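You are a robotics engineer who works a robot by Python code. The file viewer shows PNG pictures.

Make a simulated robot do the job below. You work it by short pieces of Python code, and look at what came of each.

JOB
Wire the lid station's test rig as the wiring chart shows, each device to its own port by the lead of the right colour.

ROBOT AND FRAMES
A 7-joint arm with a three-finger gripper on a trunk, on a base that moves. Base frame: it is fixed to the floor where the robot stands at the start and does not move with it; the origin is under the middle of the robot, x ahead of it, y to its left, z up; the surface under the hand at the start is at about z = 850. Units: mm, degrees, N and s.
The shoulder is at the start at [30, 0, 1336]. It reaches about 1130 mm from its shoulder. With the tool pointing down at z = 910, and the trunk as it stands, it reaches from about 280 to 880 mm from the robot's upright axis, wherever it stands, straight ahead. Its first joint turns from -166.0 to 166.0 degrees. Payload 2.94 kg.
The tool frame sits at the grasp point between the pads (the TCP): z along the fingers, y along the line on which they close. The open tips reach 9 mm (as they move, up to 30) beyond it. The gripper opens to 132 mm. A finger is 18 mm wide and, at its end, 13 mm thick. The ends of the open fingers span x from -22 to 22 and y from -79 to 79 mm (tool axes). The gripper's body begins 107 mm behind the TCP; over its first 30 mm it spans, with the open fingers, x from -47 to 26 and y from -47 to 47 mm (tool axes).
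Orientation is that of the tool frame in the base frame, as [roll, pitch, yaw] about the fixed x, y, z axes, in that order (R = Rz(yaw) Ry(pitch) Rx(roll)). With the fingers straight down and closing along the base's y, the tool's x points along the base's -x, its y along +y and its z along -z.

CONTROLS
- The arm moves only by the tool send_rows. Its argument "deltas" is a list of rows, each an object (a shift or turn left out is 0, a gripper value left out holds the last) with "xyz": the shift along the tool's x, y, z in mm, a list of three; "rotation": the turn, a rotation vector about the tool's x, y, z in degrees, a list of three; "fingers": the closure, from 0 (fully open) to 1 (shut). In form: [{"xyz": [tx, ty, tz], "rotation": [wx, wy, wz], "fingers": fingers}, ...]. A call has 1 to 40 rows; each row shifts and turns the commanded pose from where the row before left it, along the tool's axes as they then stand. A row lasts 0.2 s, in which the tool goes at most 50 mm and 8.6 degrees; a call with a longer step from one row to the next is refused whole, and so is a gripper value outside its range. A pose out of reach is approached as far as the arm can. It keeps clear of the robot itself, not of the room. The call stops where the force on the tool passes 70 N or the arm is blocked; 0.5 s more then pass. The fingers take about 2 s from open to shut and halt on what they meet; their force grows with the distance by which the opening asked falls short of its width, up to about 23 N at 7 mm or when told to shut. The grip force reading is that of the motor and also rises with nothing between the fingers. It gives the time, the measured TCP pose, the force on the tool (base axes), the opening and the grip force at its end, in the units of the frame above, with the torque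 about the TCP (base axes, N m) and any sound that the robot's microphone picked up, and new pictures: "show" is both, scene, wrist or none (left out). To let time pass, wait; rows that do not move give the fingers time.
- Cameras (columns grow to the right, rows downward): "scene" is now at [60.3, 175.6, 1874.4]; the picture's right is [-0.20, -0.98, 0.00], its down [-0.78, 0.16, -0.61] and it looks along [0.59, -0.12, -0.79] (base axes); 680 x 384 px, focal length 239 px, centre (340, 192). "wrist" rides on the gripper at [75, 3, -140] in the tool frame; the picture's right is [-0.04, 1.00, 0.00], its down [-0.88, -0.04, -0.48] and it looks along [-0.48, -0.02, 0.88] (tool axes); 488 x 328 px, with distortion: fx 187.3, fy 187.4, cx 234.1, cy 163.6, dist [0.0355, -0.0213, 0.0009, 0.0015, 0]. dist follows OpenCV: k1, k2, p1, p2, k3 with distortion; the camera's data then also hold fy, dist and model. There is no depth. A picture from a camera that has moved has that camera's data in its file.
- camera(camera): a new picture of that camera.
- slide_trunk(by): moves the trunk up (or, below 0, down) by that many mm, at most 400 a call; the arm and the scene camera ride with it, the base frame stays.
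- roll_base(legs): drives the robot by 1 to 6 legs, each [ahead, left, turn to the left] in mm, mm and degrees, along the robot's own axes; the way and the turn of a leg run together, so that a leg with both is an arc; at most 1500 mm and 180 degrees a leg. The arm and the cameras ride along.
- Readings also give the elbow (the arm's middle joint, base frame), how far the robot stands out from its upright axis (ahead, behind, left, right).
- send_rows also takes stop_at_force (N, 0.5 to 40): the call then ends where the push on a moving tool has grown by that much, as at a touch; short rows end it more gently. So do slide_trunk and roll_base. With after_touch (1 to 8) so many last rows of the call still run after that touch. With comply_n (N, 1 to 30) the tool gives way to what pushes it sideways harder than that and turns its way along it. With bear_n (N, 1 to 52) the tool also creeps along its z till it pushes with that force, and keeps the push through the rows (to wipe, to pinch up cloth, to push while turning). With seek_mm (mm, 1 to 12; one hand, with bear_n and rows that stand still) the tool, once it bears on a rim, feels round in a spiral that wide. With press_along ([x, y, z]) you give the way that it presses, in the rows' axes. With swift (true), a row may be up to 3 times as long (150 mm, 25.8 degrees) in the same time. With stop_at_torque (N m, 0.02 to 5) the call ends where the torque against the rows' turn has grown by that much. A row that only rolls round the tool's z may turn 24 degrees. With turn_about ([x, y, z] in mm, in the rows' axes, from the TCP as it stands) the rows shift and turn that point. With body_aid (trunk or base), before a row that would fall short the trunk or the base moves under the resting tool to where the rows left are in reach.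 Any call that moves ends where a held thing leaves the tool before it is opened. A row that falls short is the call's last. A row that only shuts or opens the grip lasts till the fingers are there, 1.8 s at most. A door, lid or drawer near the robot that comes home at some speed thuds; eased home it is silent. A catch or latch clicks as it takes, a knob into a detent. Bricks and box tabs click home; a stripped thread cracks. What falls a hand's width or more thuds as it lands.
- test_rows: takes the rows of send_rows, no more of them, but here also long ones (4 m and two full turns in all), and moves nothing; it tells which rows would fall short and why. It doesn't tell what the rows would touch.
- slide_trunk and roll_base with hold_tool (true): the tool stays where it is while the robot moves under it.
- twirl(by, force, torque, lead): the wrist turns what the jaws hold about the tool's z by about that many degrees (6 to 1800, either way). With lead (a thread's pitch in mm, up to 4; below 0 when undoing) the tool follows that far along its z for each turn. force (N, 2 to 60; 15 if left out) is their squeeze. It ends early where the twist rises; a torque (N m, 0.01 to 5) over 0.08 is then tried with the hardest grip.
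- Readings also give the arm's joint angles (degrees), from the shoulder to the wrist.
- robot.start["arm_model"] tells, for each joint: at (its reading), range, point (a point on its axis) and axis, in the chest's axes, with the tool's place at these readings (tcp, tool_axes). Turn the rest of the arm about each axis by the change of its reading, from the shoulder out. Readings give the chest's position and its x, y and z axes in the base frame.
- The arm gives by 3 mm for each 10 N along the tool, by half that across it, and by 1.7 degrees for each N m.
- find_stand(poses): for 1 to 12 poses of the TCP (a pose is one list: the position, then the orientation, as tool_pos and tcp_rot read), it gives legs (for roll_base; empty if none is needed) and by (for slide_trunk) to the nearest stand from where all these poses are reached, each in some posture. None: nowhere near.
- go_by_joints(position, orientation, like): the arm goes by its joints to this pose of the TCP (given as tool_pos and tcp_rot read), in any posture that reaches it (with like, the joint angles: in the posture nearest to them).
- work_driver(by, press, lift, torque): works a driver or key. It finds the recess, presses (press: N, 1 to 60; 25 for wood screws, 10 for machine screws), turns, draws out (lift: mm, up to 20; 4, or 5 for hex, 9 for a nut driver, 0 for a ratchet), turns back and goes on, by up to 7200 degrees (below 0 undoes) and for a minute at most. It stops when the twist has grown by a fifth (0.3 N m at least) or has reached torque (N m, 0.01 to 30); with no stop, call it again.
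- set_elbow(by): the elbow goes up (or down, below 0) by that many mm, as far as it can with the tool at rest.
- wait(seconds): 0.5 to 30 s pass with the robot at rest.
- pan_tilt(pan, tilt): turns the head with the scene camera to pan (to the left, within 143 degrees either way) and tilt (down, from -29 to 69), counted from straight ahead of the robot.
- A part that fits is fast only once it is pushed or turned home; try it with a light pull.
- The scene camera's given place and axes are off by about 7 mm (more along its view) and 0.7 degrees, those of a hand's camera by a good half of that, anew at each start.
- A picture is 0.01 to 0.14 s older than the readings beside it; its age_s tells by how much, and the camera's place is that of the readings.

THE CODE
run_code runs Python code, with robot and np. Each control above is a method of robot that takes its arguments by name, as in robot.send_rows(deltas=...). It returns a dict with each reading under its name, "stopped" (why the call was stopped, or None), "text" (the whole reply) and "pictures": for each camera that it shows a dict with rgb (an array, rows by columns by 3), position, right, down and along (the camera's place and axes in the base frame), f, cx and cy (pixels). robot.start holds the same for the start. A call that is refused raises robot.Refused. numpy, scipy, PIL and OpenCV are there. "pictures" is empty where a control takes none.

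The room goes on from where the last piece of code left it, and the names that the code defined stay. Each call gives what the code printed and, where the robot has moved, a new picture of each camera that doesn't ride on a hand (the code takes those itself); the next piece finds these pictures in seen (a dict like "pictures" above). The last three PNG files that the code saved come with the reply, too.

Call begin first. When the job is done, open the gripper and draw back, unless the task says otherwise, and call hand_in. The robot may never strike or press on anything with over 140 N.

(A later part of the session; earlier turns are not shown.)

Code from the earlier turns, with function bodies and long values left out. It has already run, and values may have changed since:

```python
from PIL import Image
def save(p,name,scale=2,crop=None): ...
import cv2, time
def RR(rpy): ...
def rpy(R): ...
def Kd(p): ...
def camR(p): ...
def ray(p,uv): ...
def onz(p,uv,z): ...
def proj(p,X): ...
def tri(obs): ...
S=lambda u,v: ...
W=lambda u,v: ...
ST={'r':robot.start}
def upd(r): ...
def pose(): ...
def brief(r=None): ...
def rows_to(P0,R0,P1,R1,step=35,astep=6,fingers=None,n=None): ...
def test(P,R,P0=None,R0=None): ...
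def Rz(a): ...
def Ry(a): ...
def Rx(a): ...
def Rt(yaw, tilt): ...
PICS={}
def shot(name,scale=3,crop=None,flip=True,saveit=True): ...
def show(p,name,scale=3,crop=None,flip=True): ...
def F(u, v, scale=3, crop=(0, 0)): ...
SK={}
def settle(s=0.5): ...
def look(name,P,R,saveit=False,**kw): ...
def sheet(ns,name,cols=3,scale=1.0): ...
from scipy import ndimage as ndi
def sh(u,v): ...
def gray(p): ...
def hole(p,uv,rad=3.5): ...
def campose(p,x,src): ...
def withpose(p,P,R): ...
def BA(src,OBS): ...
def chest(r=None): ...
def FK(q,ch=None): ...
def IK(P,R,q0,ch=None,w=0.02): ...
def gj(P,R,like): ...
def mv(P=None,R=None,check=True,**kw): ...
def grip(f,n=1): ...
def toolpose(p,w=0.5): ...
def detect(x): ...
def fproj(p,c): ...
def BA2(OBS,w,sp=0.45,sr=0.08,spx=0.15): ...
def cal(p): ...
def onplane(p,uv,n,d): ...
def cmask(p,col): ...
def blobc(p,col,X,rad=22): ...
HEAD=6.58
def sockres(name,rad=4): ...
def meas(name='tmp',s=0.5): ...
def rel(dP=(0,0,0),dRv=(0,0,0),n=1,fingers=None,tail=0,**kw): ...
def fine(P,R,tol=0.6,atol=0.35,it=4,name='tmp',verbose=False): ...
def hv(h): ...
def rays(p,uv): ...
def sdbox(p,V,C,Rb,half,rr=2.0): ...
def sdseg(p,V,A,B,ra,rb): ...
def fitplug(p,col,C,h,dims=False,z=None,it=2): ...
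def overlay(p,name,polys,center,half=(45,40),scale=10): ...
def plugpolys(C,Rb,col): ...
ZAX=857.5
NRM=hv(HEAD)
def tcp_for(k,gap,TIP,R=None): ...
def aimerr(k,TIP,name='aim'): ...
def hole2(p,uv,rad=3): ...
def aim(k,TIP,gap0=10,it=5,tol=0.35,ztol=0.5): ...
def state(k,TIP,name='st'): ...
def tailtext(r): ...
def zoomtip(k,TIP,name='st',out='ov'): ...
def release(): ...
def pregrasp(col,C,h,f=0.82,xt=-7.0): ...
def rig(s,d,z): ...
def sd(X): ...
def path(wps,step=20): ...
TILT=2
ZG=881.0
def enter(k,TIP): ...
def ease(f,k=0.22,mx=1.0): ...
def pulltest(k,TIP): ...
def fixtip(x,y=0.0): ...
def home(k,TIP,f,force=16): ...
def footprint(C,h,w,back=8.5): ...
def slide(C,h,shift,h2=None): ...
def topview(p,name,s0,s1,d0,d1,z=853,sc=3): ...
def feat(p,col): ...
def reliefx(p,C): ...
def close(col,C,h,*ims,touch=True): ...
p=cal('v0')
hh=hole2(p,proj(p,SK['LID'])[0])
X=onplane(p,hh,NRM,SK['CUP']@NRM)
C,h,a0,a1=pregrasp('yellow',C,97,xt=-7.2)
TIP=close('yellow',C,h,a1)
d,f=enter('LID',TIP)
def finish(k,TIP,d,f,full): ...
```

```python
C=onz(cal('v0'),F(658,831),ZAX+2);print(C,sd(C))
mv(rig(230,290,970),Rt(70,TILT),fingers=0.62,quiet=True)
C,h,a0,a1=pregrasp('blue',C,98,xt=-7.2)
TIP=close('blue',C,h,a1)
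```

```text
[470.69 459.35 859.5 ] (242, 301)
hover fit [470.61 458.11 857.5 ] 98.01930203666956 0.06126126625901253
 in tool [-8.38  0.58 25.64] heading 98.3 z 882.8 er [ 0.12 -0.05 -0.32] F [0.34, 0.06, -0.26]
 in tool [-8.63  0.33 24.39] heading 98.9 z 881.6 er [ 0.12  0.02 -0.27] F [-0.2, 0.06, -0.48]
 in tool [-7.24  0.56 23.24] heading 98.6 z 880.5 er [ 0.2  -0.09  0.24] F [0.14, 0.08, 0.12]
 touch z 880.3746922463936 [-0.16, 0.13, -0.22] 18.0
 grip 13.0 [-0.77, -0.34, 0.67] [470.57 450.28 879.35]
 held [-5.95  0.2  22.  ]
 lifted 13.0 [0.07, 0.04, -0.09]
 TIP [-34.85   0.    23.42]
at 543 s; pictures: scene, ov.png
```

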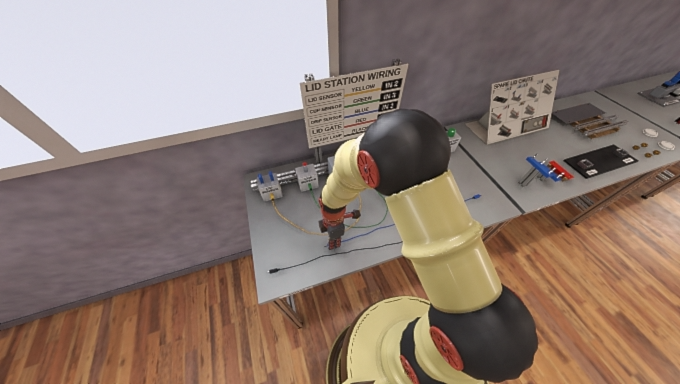

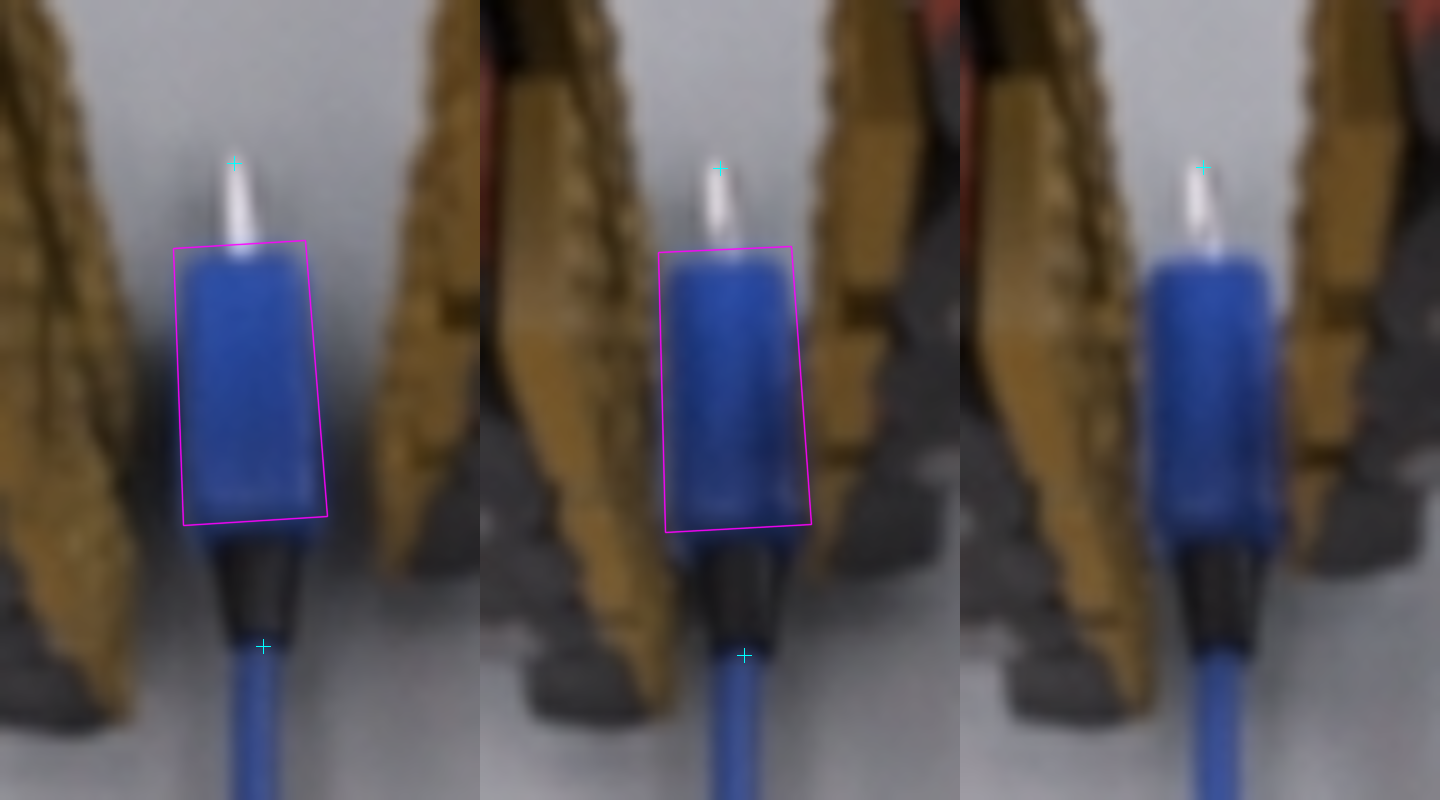

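```python
TIP[2]+=0.2;TIP[0]-=0.4
path([(215,285,930,85),(170,210,950,50),(115,130,945,15),(104,75,920,HEAD)],step=14)
meas('a0');show(PICS['a0'],'a0',2)
d,f=enter('IN1',TIP)
```

```text
> [] []
t 548.2 pos [710.7, 347.4, 920.6] rot [-179.5, 2.2, -173.3] F [0.2, 0.2, -0.8] T [-0.02, -0.03, 0.01] w 13.0 ff 22.9 stop None J [-2.8, 27.6, 29.1, 79.3, -0.5, 41.4, -3.7]
  gap 38.9 lat -0.57 (by pose 0.05) dz -2.53 (by sight -2.79) [ 0.52  0.19 -0.34]
  gap 9.3 lat 1.11 (by pose 1.75) dz 1.03 (by sight 1.62) [0.22 0.01 0.17]
  gap 9.3 lat 0.03 (by pose 0.50) dz 0.45 (by sight -0.01) [0.25 0.03 0.18]
  > [] []
  depth 4.6 lat 0.1 dz -0.1 | F along -3.8 lat 1.7 up -1.1 T [0.0, 0.09, 0.03] w 13.0
at 556 s; pictures: scene, a0.png, ov.png
```

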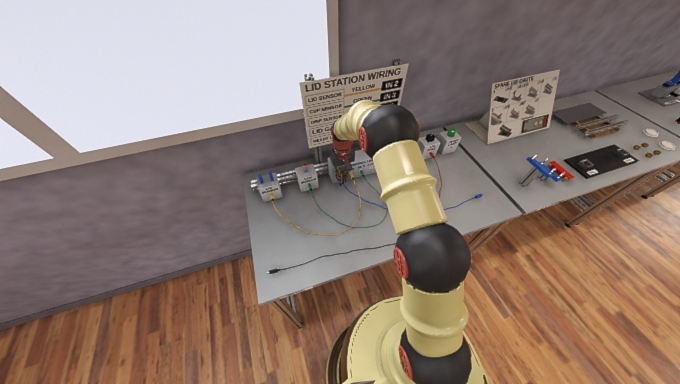

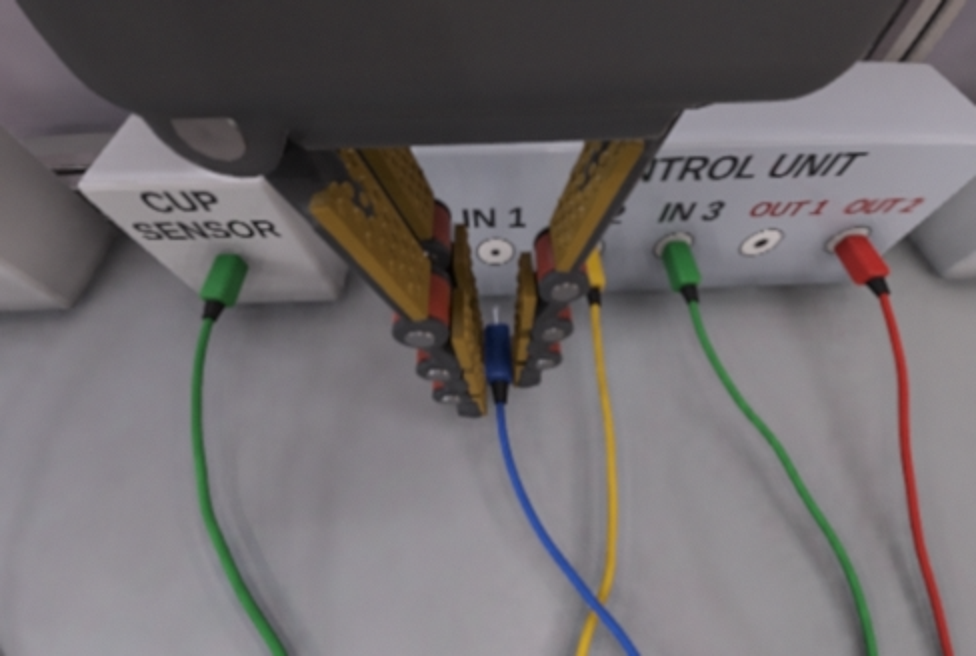

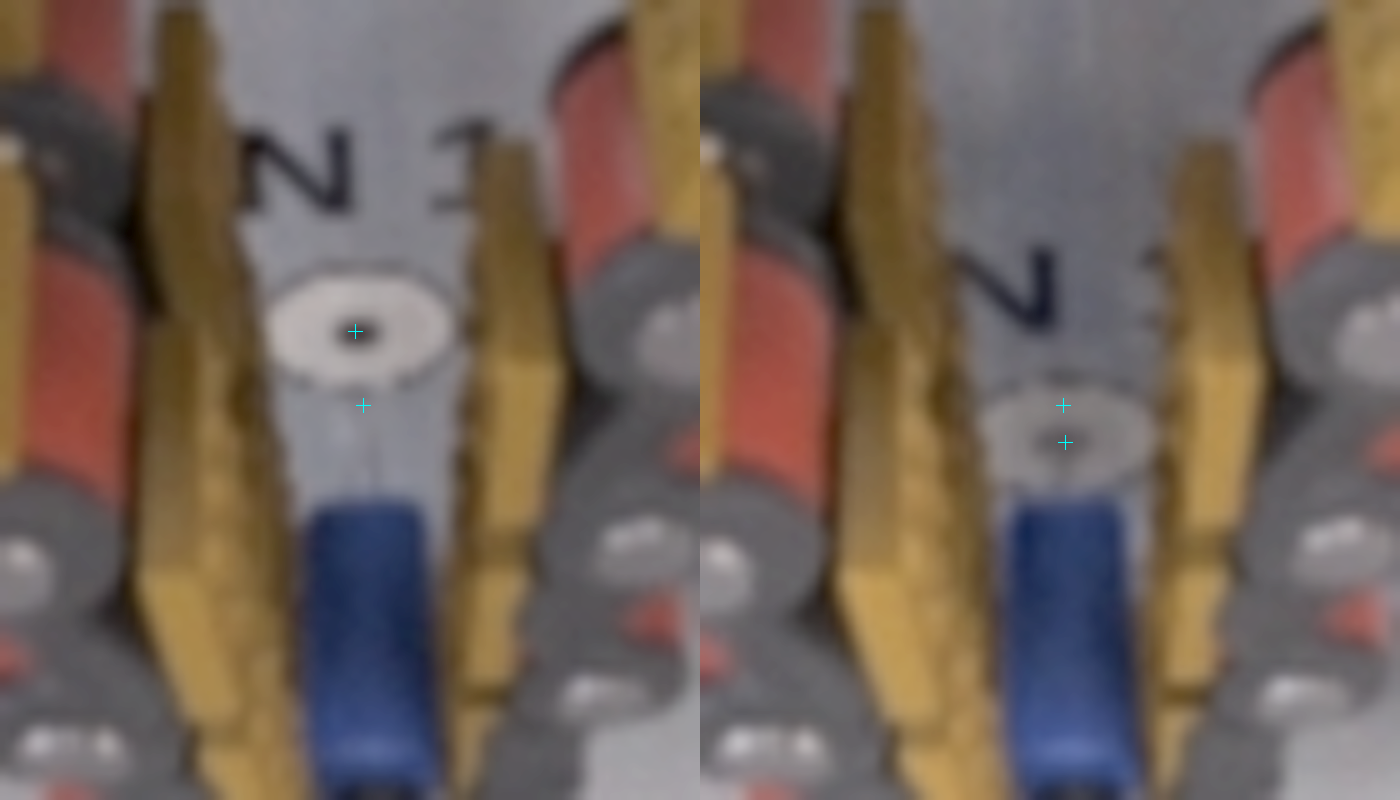

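```python
if finish('IN1',TIP,d,f,14):
    mv(rig(60,45,965),Rt(HEAD,0),fingers=0.0,quiet=True);meas('v1')
    p=cal('v1');overlay(p,'ov2',[],rig(30,15,895),half=(110,45),scale=6)
```

```text
> ['heard: snap'] ['heard: snap', "stopped in row 31: the force on the tool changed by as much as was asked; the commanded pose now lies on the row's line, as far along as the tool got"]
  depth 13.8 lat -0.4 dz 0.2 | F along -4.2 lat 0.5 up 1.1 T [0.0, 0.07, 0.12] w 13.0
  depth 13.8 lat -0.3 dz 0.2 | F along -3.2 lat 0.3 up 0.1 T [-0.05, 0.05, 0.08] w 13.0
  depth 13.7 lat -1.2 dz 0.4 | F along -0.6 lat -0.1 up -2.9 T [-0.03, 0.12, 0.08] w 13.0
  depth 13.7 lat -1.2 dz 0.3 | F along -0.6 lat -1.1 up -1.4 T [-0.02, 0.11, 0.08] w 13.0
  depth 13.9 lat -0.4 dz 0.0 | F along 2.2 lat -1.5 up -1.3 T [0.02, 0.04, 0.02] w 13.0
  depth 14.0 lat -0.5 dz 0.1 | F along 3.4 lat 0.2 up -2.0 T [-0.02, 0.0, 0.06] w 13.0
  depth 13.9 lat -0.4 dz 0.0 | F along 1.1 lat -0.5 up -1.1 T [0.01, 0.04, 0.05] w 13.0
 pull ok True
  > [] []
  > [] []
at 575 s; pictures: scene, ov.png, ov2.png
```

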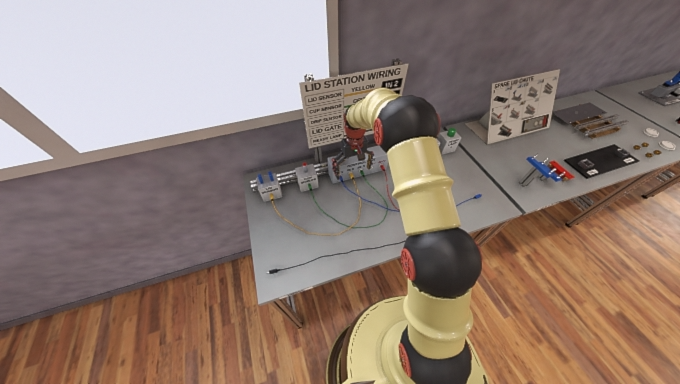

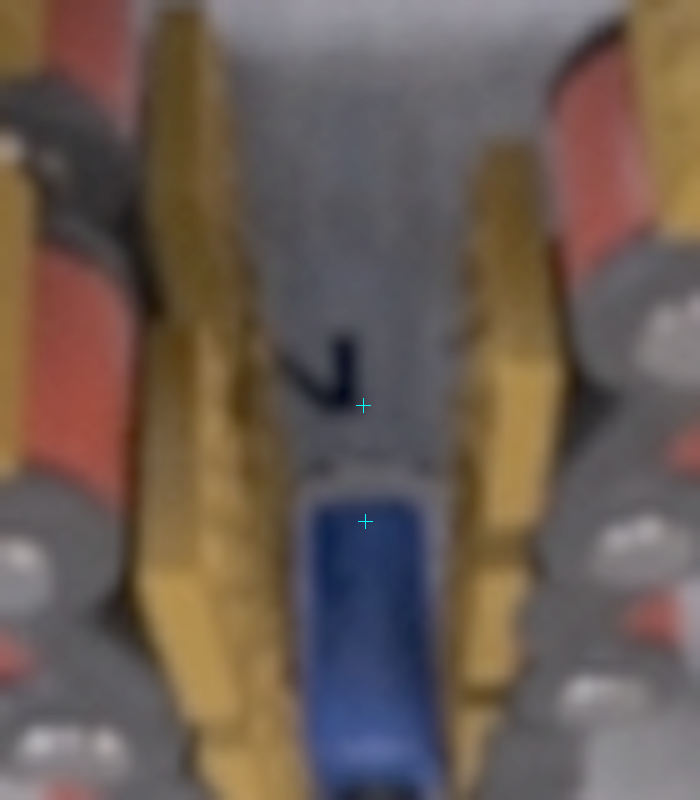

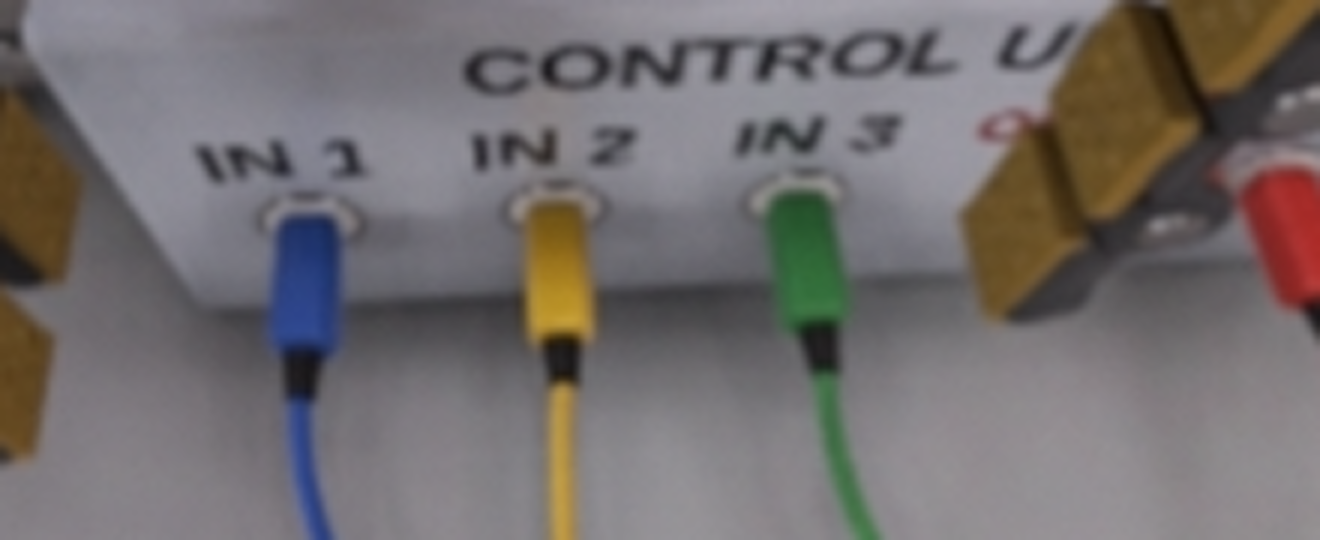

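```python
mv(rig(60,120,1000),Rt(HEAD,TILT),quiet=True)
mv(rig(0,230,1020),Rt(HEAD,TILT),fingers=0.5,quiet=True)
r=upd(robot.roll_base(legs=[[25,-290,0]]));print(r['stopped'],r['robot x, y, heading'])
mv(rig(-330,250,1020),Rt(HEAD,TILT),fingers=0.0,quiet=True);meas('v0');show(PICS['v0'],'v0');print(sockres('v0'))
```

```text
None [56.1, 29.5, 0.2]
{}
at 583 s; pictures: scene, v0.png
```

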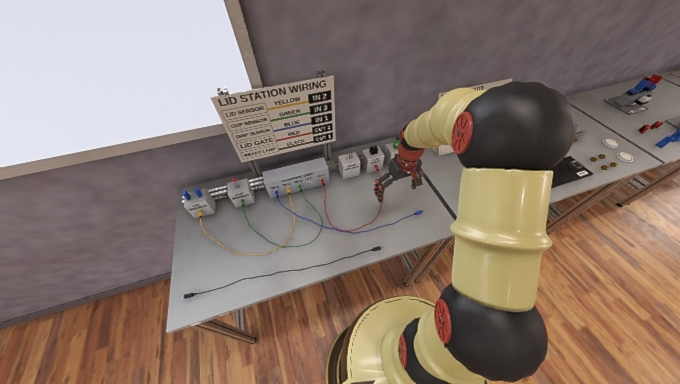

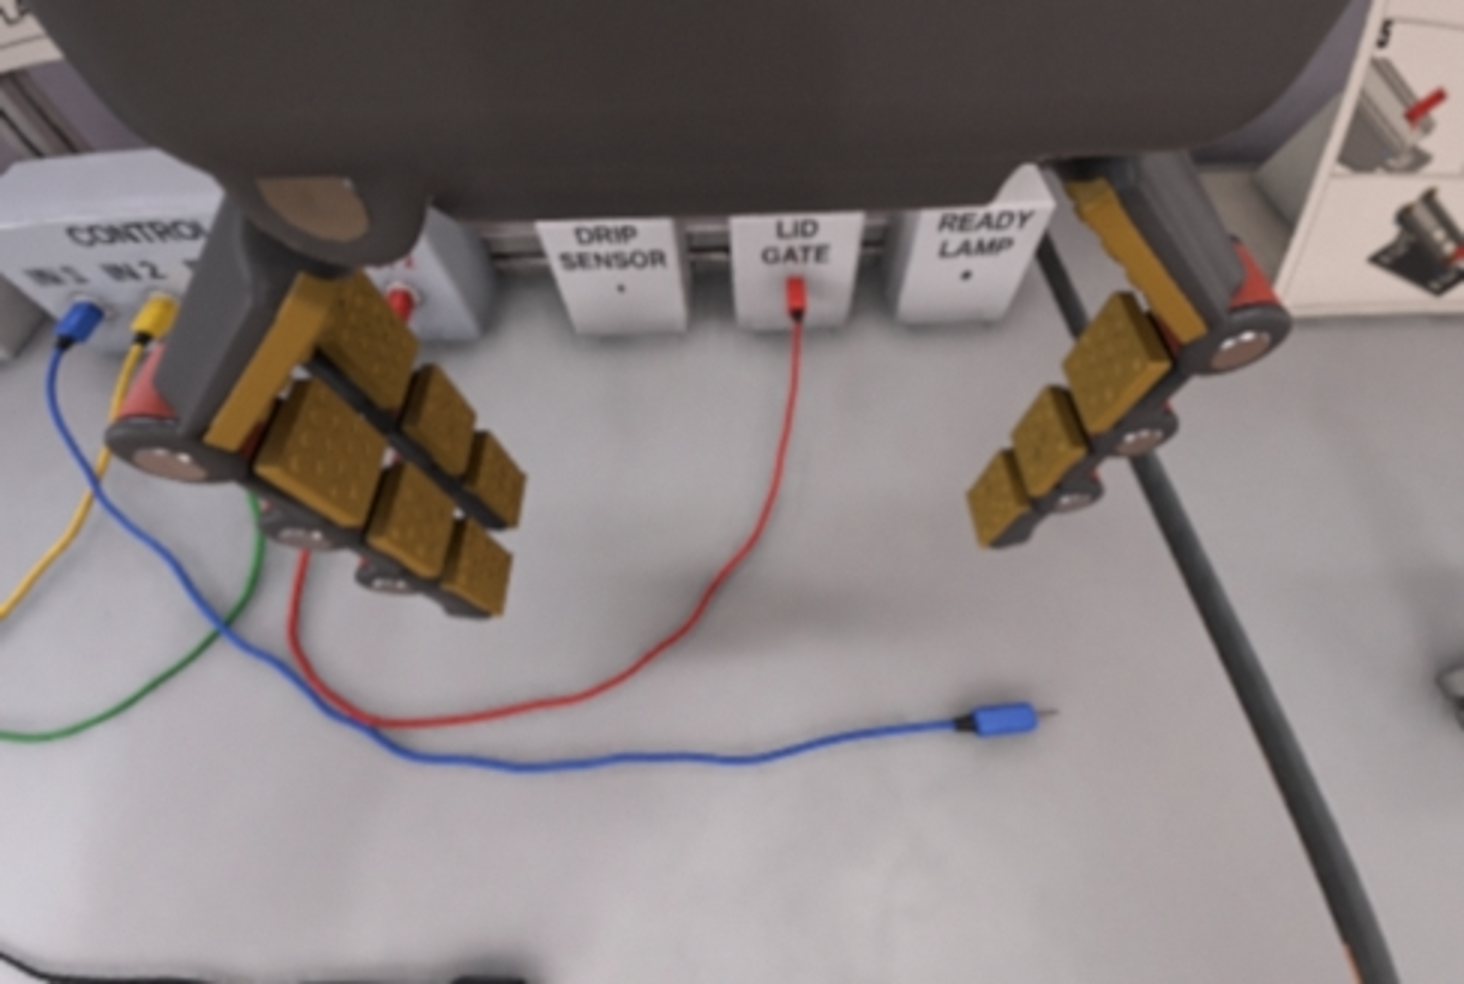

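```python
p=cal('v0');print([ (k,hole2(p,proj(p,SK[k])[0])-proj(p,SK[k])[0]) for k in('DRIP','LAMP')])
C=onz(p,F(1005,719),ZAX+2);print(C,sd(C))
mv(rig(-420,280,970),Rt(-60,TILT),fingers=0.62,quiet=True)
C,h,a0,a1=pregrasp('blue',C,-83,xt=-7.6)
TIP=close('blue',C,h,a1)
```

```text
[('DRIP', array([0.02, 0.06])), ('LAMP', array([0.02, 0.23]))]
[ 567.58 -229.49  859.5 ] (-453, 284)
hover fit [ 568.53 -229.35  857.5 ] -80.42468487461738 0.06168924139147829
 in tool [-9.33 -0.85 25.13] heading -79.7 z 882.3 er [-0.21 -0.04  0.29] F [-0.18, -0.37, -0.45]
 in tool [-6.92  0.02 23.65] heading -79.4 z 880.9 er [ 0.21 -0.09 -0.24] F [0.21, -0.37, -0.41]
 touch z 879.8077291440902 [-0.25, 0.17, -0.02] 16.7
 grip 13.2 [-0.52, 0.81, 2.76] [ 565.42 -222.34  879.77]
 held [-6.55  0.2  22.  ]
 lifted 13.2 [-0.08, 0.07, -0.22]
 TIP [-35.45   0.    23.44]
at 602 s; pictures: scene, ov.png
```

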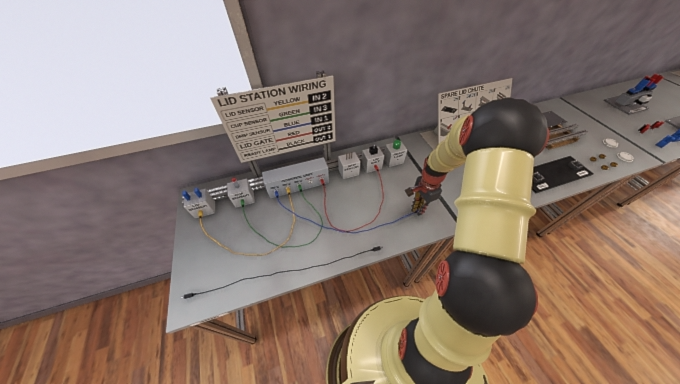

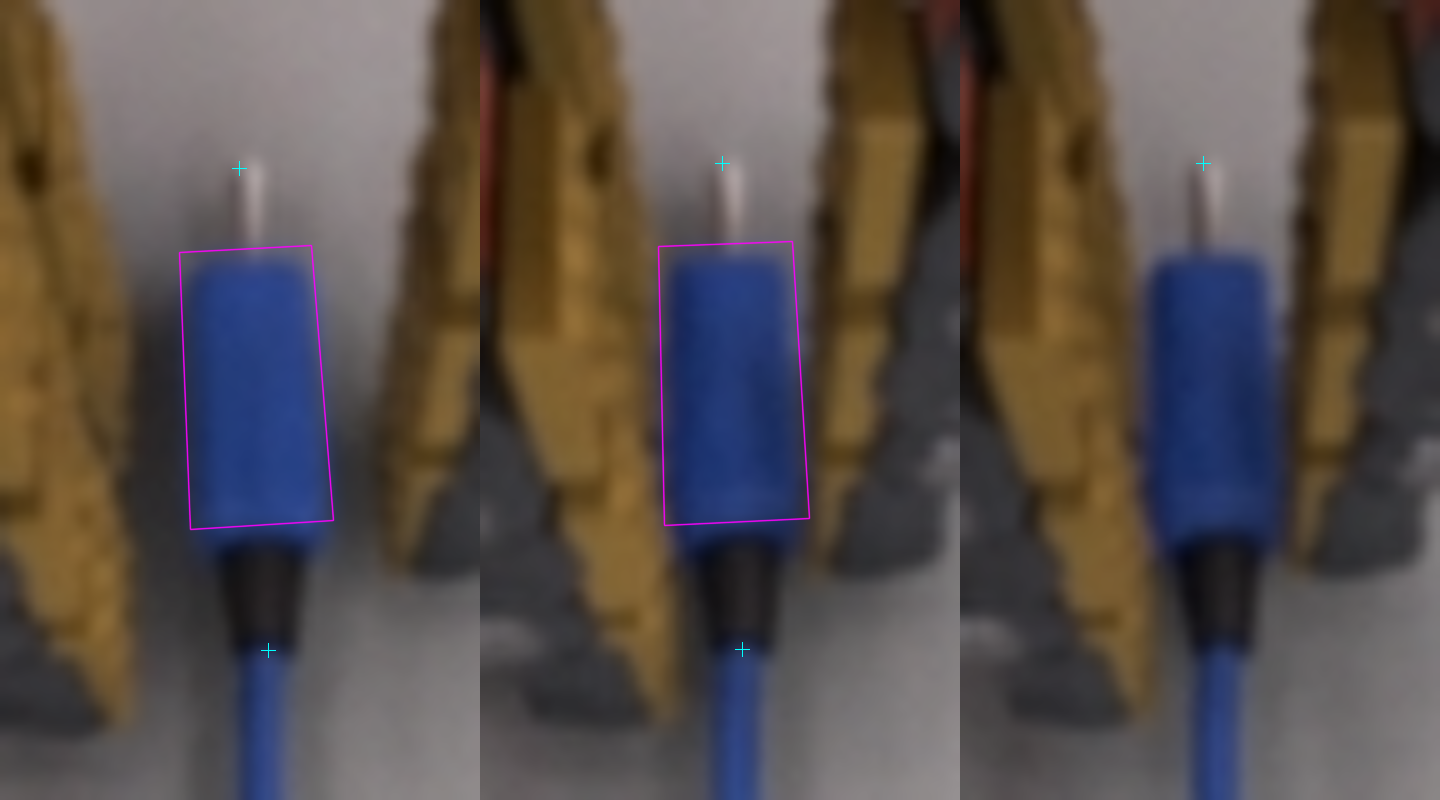

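```python
TIP[2]+=0.3;TIP[0]-=0.4;TIP[1]=-0.2
path([(-425,270,930,-70),(-370,200,955,-40),(-290,130,950,-10),(-251,75,920,HEAD)],step=14)
meas('a0');show(PICS['a0'],'a0',2)
d,f=enter('DRIP',TIP)
```

```text
> [] []
t 608.4 pos [752.5, -5.6, 920.6] rot [179.6, 1.9, -173.5] F [-0.9, -0.1, 0.5] T [0.0, 0.0, 0.0] w 13.2 ff 23.2 stop None J [3.2, 29.7, 28.6, 76.0, 1.0, 43.6, -10.4]
  gap 37.8 lat 1.43 (by pose 1.62) dz -2.89 (by sight -1.68) [-0.34 -0.19  0.07]
  gap 10.0 lat -0.46 (by pose -1.34) dz -0.24 (by sight 0.43) [-0.35 -0.15  0.04]
  gap 10.1 lat -0.49 (by pose -1.34) dz -0.36 (by sight 0.25) [-0.35 -0.14  0.04]
  gap 10.1 lat -0.50 (by pose -1.34) dz -0.36 (by sight 0.26) [-0.35 -0.14  0.04]
  gap 8.9 lat 0.08 (by pose -0.35) dz 1.08 (by sight 1.44) [-0.34 -0.17  0.07]
  > [] ["stopped in row 16: the force on the tool changed by as much as was asked; the commanded pose now lies on the row's line, as far along as the tool got"]
  depth 4.3 lat -0.2 dz 0.9 | F along -0.5 lat 0.7 up -0.3 T [0.03, 0.04, 0.05] w 13.2
at 619 s; pictures: scene, a0.png, ov.png
```

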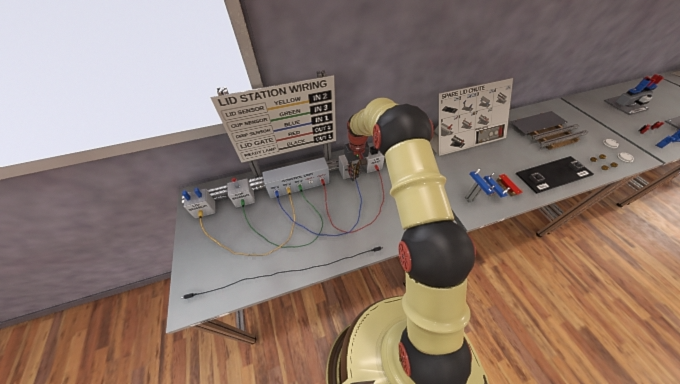

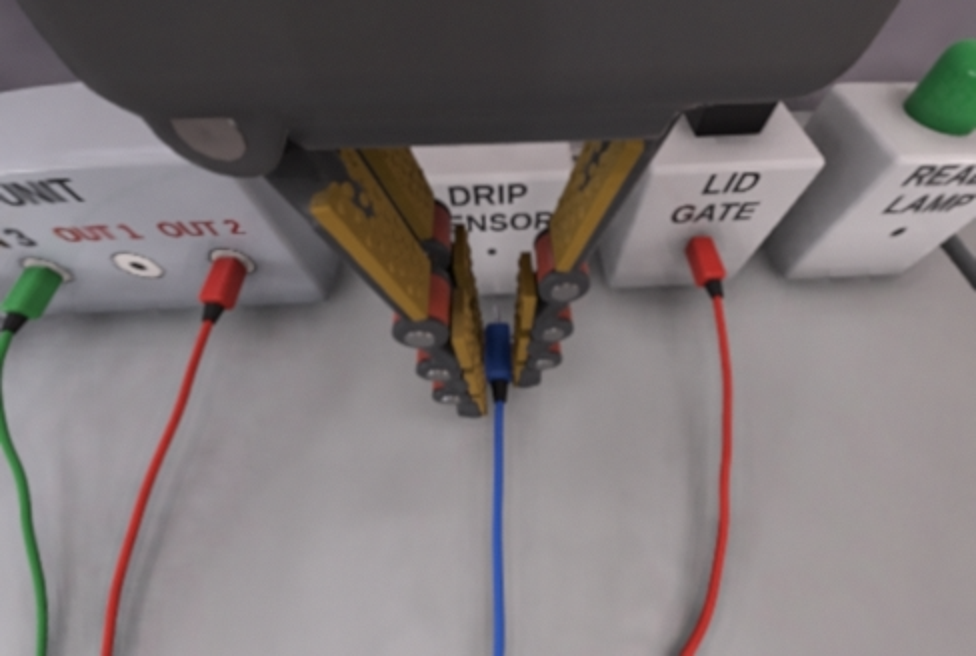

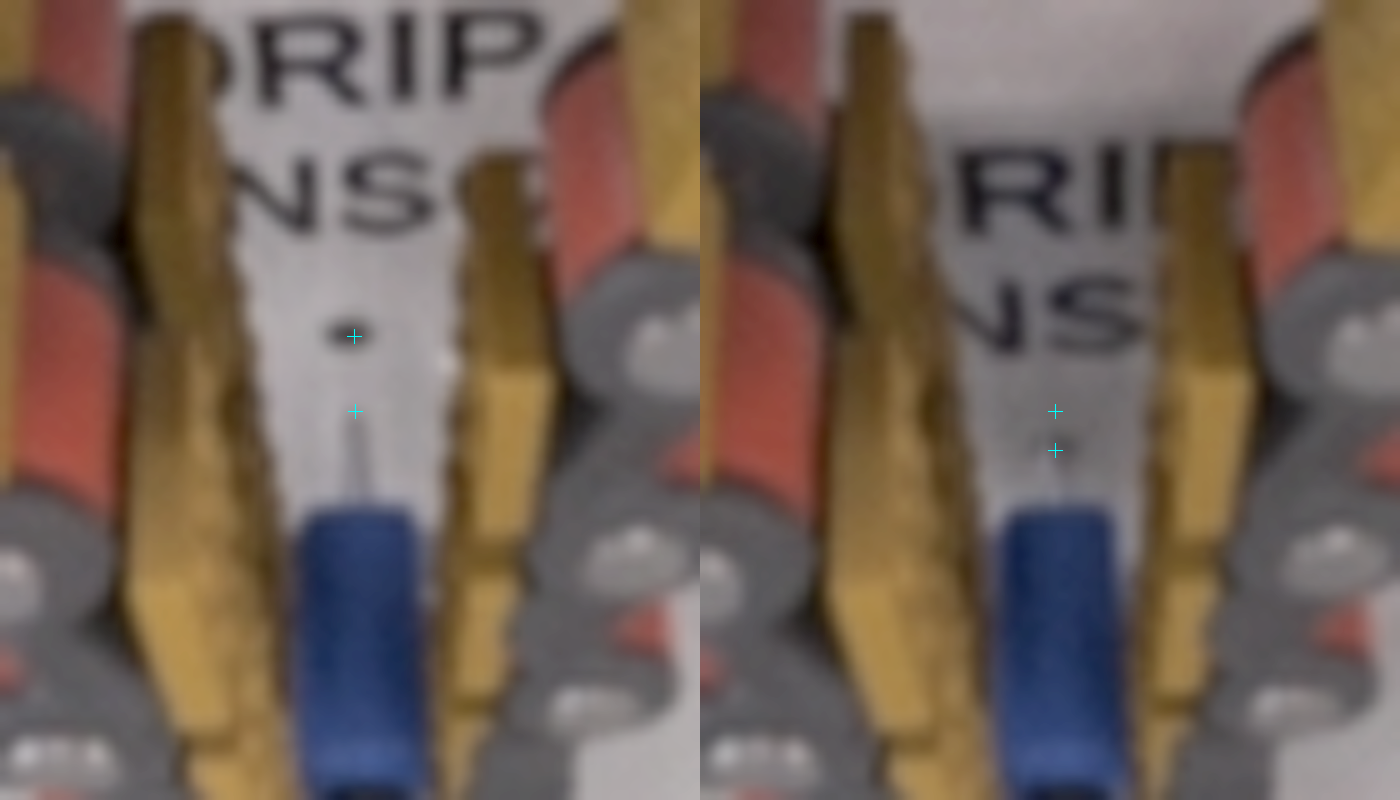

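```python
if finish('DRIP',TIP,d,f,14):
    mv(rig(-250,100,1000),Rt(HEAD,TILT),fingers=0.4,quiet=True)
    mv(rig(-220,300,990),Rt(HEAD,TILT),fingers=0.0,quiet=True);meas('v0');show(PICS['v0'],'v0');brief()
    test(rig(-205,360,880),Rt(-83,TILT))
```

```text
> ['heard: snap'] ['heard: snap', "stopped in row 32: the force on the tool changed by as much as was asked; the commanded pose now lies on the row's line, as far along as the tool got"]
  depth 13.8 lat 0.1 dz 0.8 | F along -3.0 lat 1.6 up 0.8 T [0.05, 0.03, 0.05] w 13.2
  depth 13.4 lat -0.3 dz 1.1 | F along -2.6 lat 2.0 up 0.4 T [0.04, 0.02, 0.1] w 13.2
  depth 13.3 lat -0.2 dz 1.1 | F along -0.7 lat 1.0 up -0.4 T [0.01, 0.04, 0.08] w 13.2
  depth 14.3 lat 0.1 dz 1.4 | F along 2.6 lat -0.4 up -1.6 T [0.01, -0.03, 0.02] w 13.2
  depth 14.2 lat 0.0 dz 1.4 | F along 1.3 lat -0.0 up -0.5 T [0.03, -0.05, 0.06] w 13.2
 pull ok True
  > [] []
  > [] []
t 637.8 pos [523.2, 0.0, 990.0] rot [-179.9, 1.8, -173.4] F [0.0, 0.4, -0.2] T [-0.02, 0.0, 0.01] w 132.0 ff 0.1 stop None J [4.0, -3.7, 36.2, 110.4, 0.4, 35.2, -10.9]
every row is in reach
at 638 s; pictures: scene, ov.png, v0.png
```

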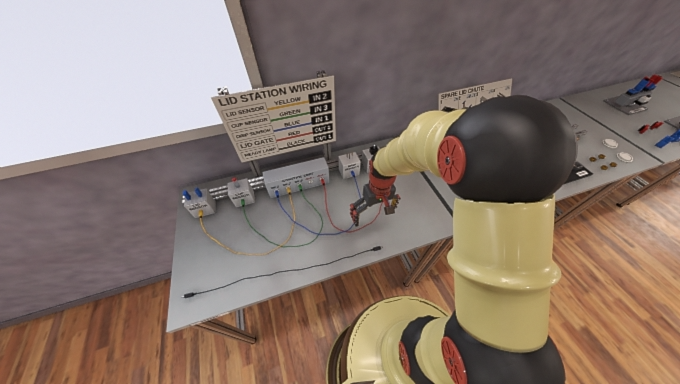

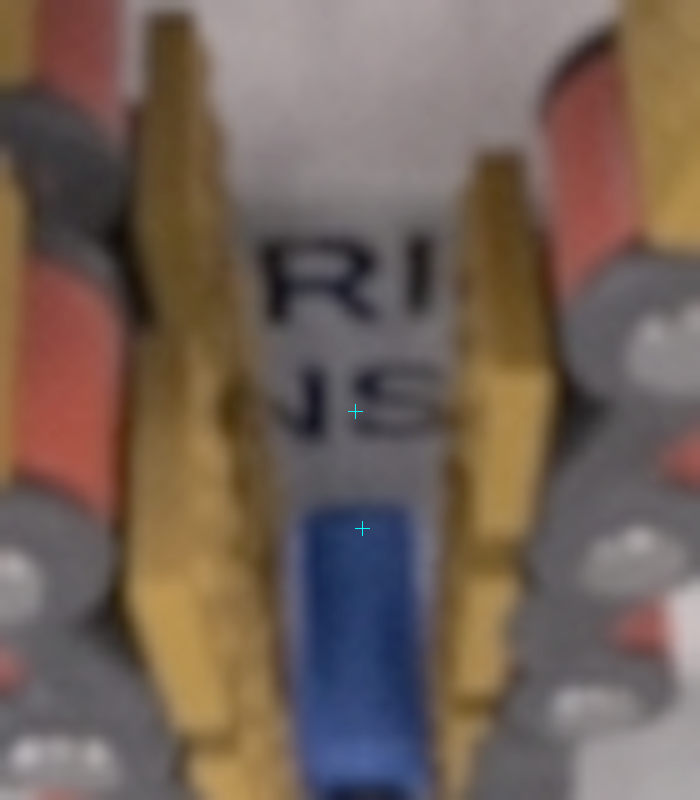

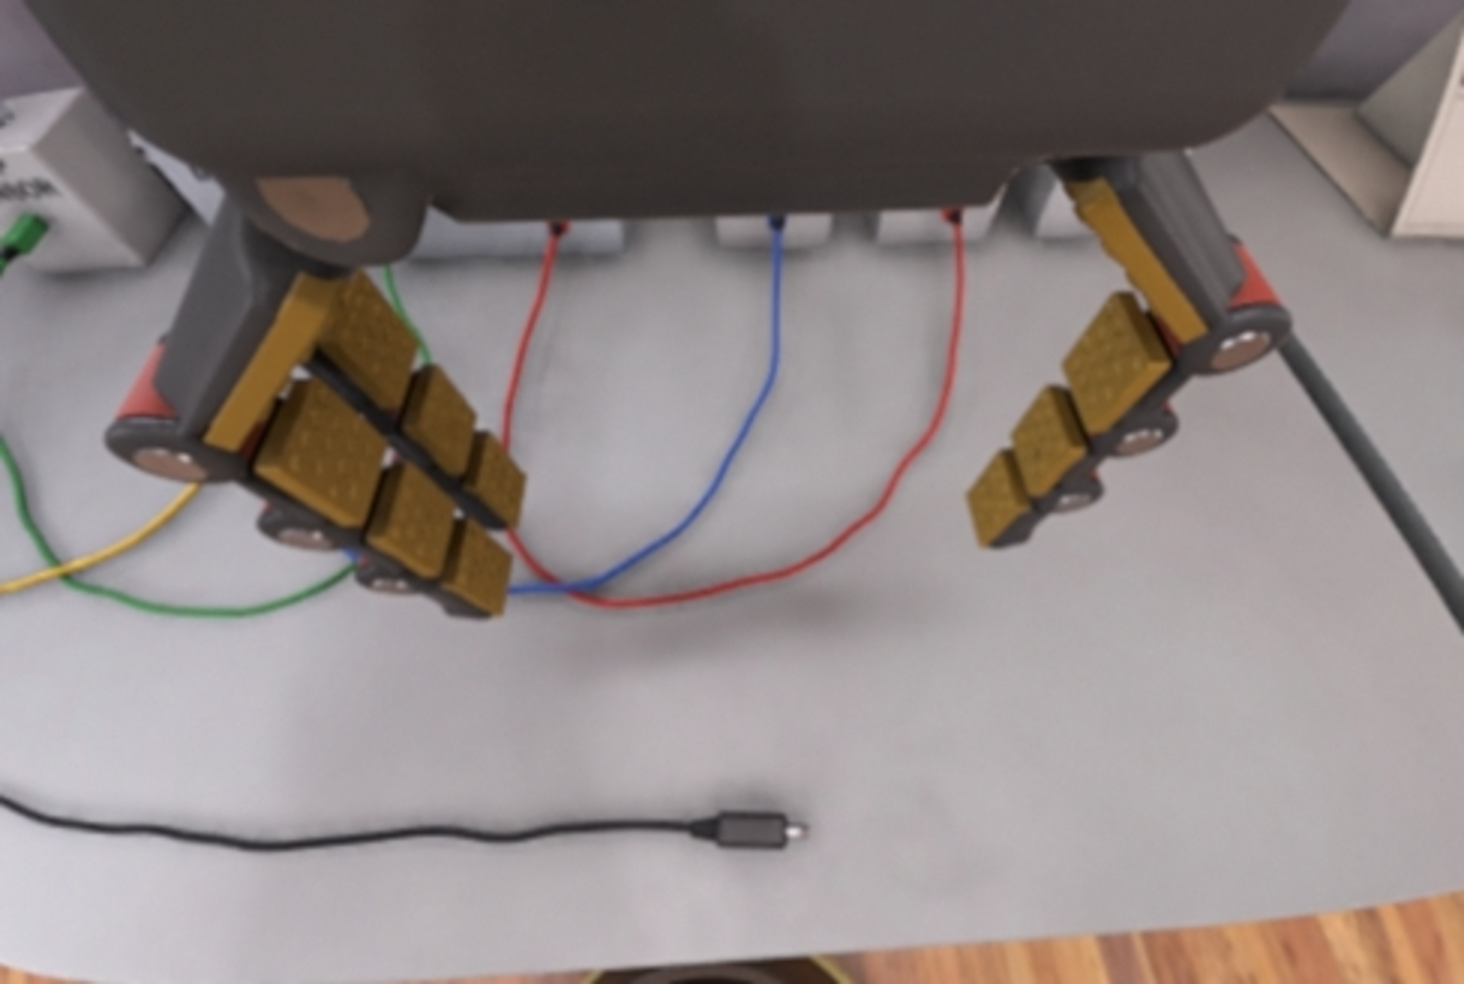

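```python
_feat2=feat
def feat(p,col):
    if col!='black': return _feat2(p,col)
    a=np.asarray(p['rgb']).astype(float).mean(2);bg=ndi.percentile_filter(a[::4,::4],75,size=13)
    bg=cv2.resize(bg,(488,328));return np.clip((0.82-a/bg)/0.27,0,1)
p=cal('v0');CR,hR,e=fitplug(p,'black',onz(p,F(752,830),ZAX+3),-83,it=3);print('right',CR,hR,e,sd(CR))
b0,_=overlay(p,None,plugpolys(CR,Rz(hR),'black'),CR,half=(35,35))
mv(rig(200,290,980),Rt(HEAD,TILT),quiet=True)
mv(rig(465,275,930),Rt(HEAD,TILT),quiet=True);meas('v1');p=cal('v1')
C,h,e=fitplug(p,'black',rig(468,334,ZAX),97,it=3);print('left',C,h,e,sd(C))
b1,_=overlay(p,None,plugpolys(C,Rz(h),'black'),C,half=(35,35))
Image.fromarray(np.hstack([b0,b1])).save('ov.png')
```

```text
right [449.33  -4.83 857.5 ] -87.83751317005441 0.14190290583625673 (-216, 375)
left [419.05 684.84 857.5 ] 92.9319713086388 0.15854385881899719 (472, 326)
at 644 s; pictures: scene, ov.png
```

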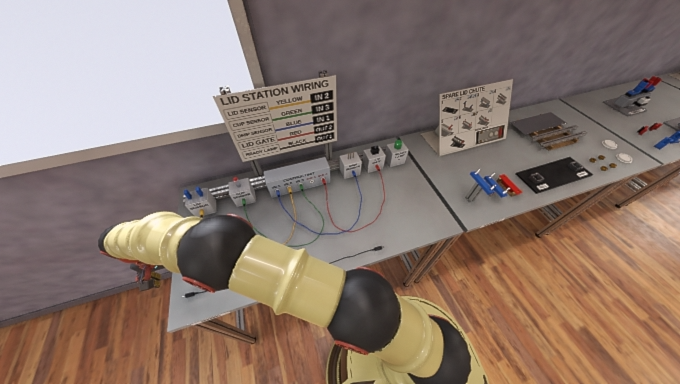

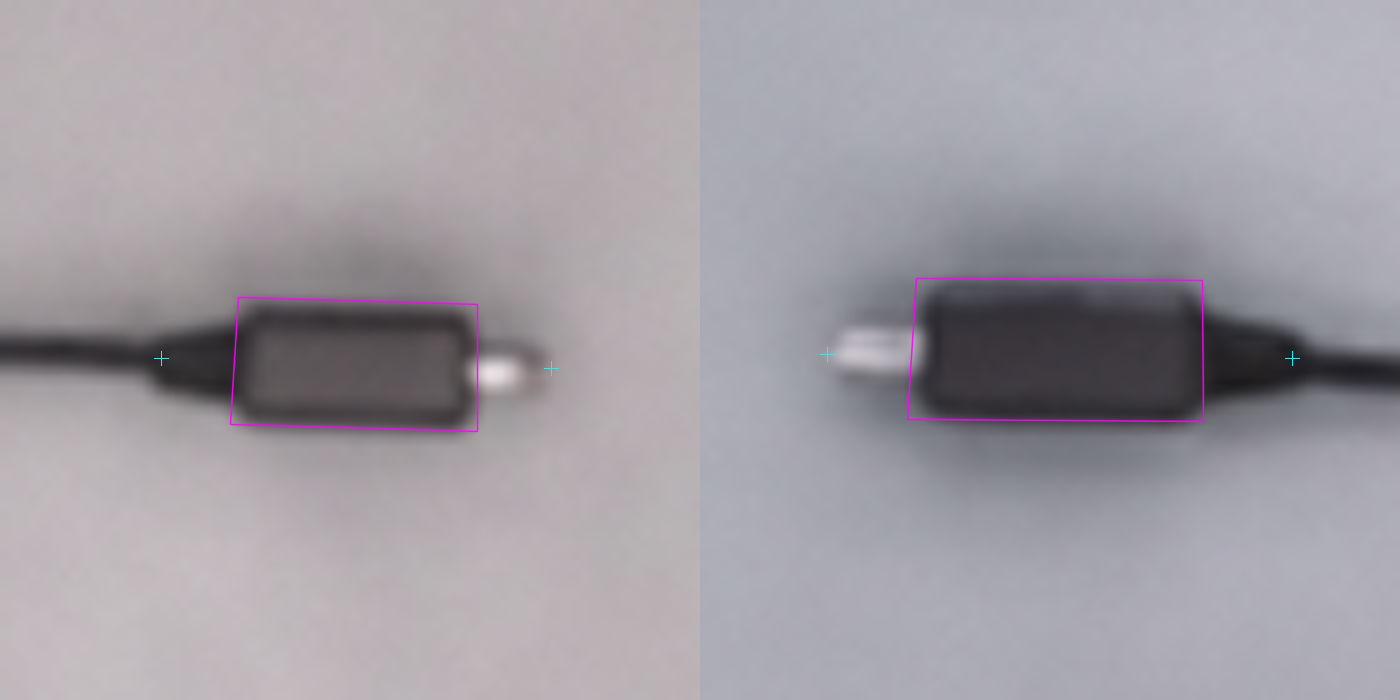

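```python
def pregrasp_blind(C,h,f=0.82):
    Pg=C-8.4*hv(h);Pg[2]=ZG;Rg=Rt(h,TILT)
    mv(Pg+[0,0,50],Rg,fingers=f,quiet=True)
    mv(Pg+[0,0,22],Rg,quiet=True);fine(Pg+[0,0,22],Rg,it=2,tol=0.7,atol=0.5)
    r=rel([0,0,-21],n=7,stop_at_force=4);assert not r['stopped'],r['text']
    fine(Pg,Rg,it=2,tol=0.8,atol=0.5,name='g1');return checkgrasp(h)
def checkgrasp(h):
    meas('g1');p=cal('g1');Cw=p['TP']+p['TR']@np.array([-7.2,0.2,p['TP'][2]-ZAX+0.25]);print(p['TP'],ST['r']['mean force'])
    a,_=overlay(p,None,plugpolys(Cw,Rz(h),'black'),Cw,half=(24,40));b,_=overlay(p,None,[],Cw,half=(24,40))
    g=lambda a:np.clip((a/255.)**0.7*330,0,255).astype(np.uint8)
    Image.fromarray(np.hstack([g(a),g(b)])).save('ov.png');return a
h=91.8;C=C-0.7*hv(h)
mv(rig(460,320,950),Rt(60,TILT),fingers=0.7,quiet=True)
a1=pregrasp_blind(C,h)
```

```text
[419.5  675.1  880.91] [-0.21, 0.12, -0.2]
at 657 s; pictures: scene, ov.png
```

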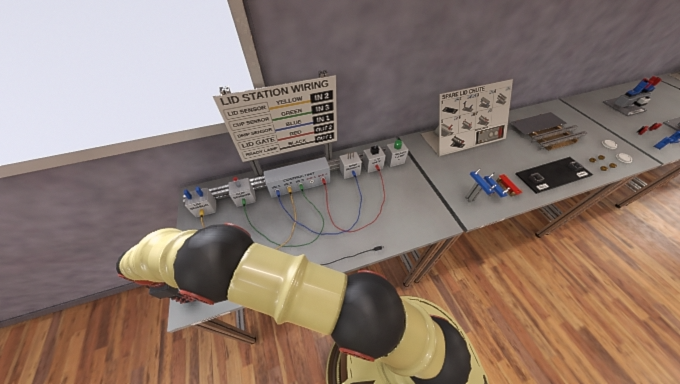

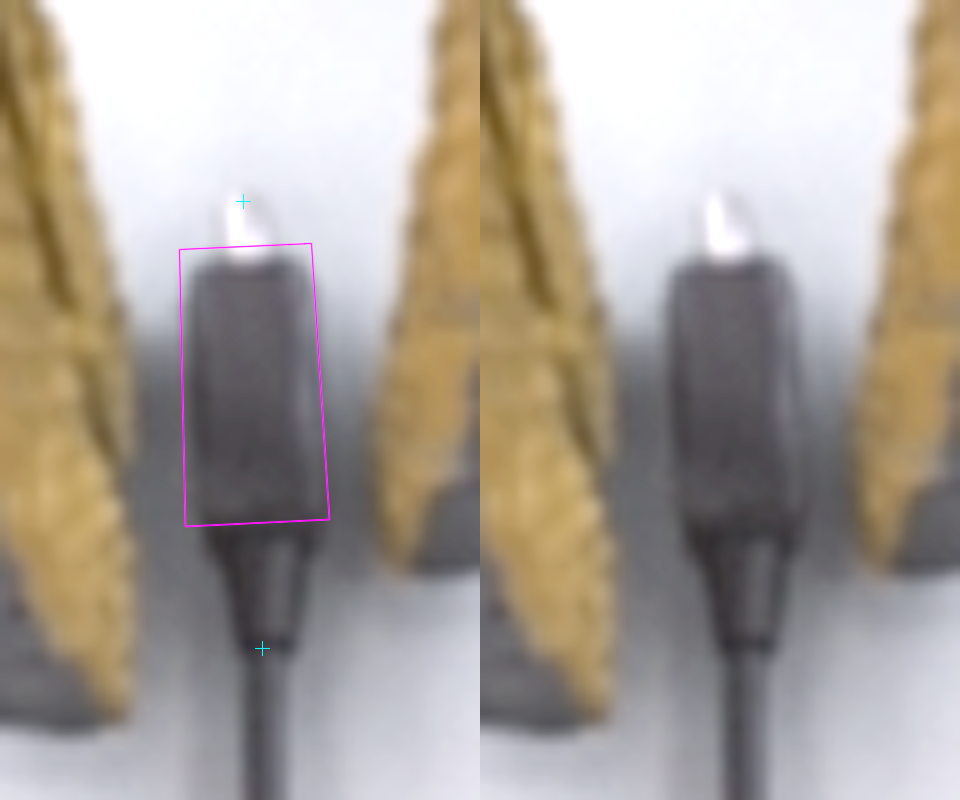

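```python
rel(-0.5*hv(h))
TIP=close('black',C,h,a1)
```

```text
touch z 878.9065874497262 [0.1, -0.51, 0.9] 17.7
 grip 13.3 [0.02, 0.08, 0.03] [420.35 675.25 878.75]
 held [-7.4  0.2 22. ]
 lifted 13.3 [-0.05, 0.02, -0.05]
 TIP [-31.8    0.    23.31]
at 665 s; pictures: scene, ov.png
```

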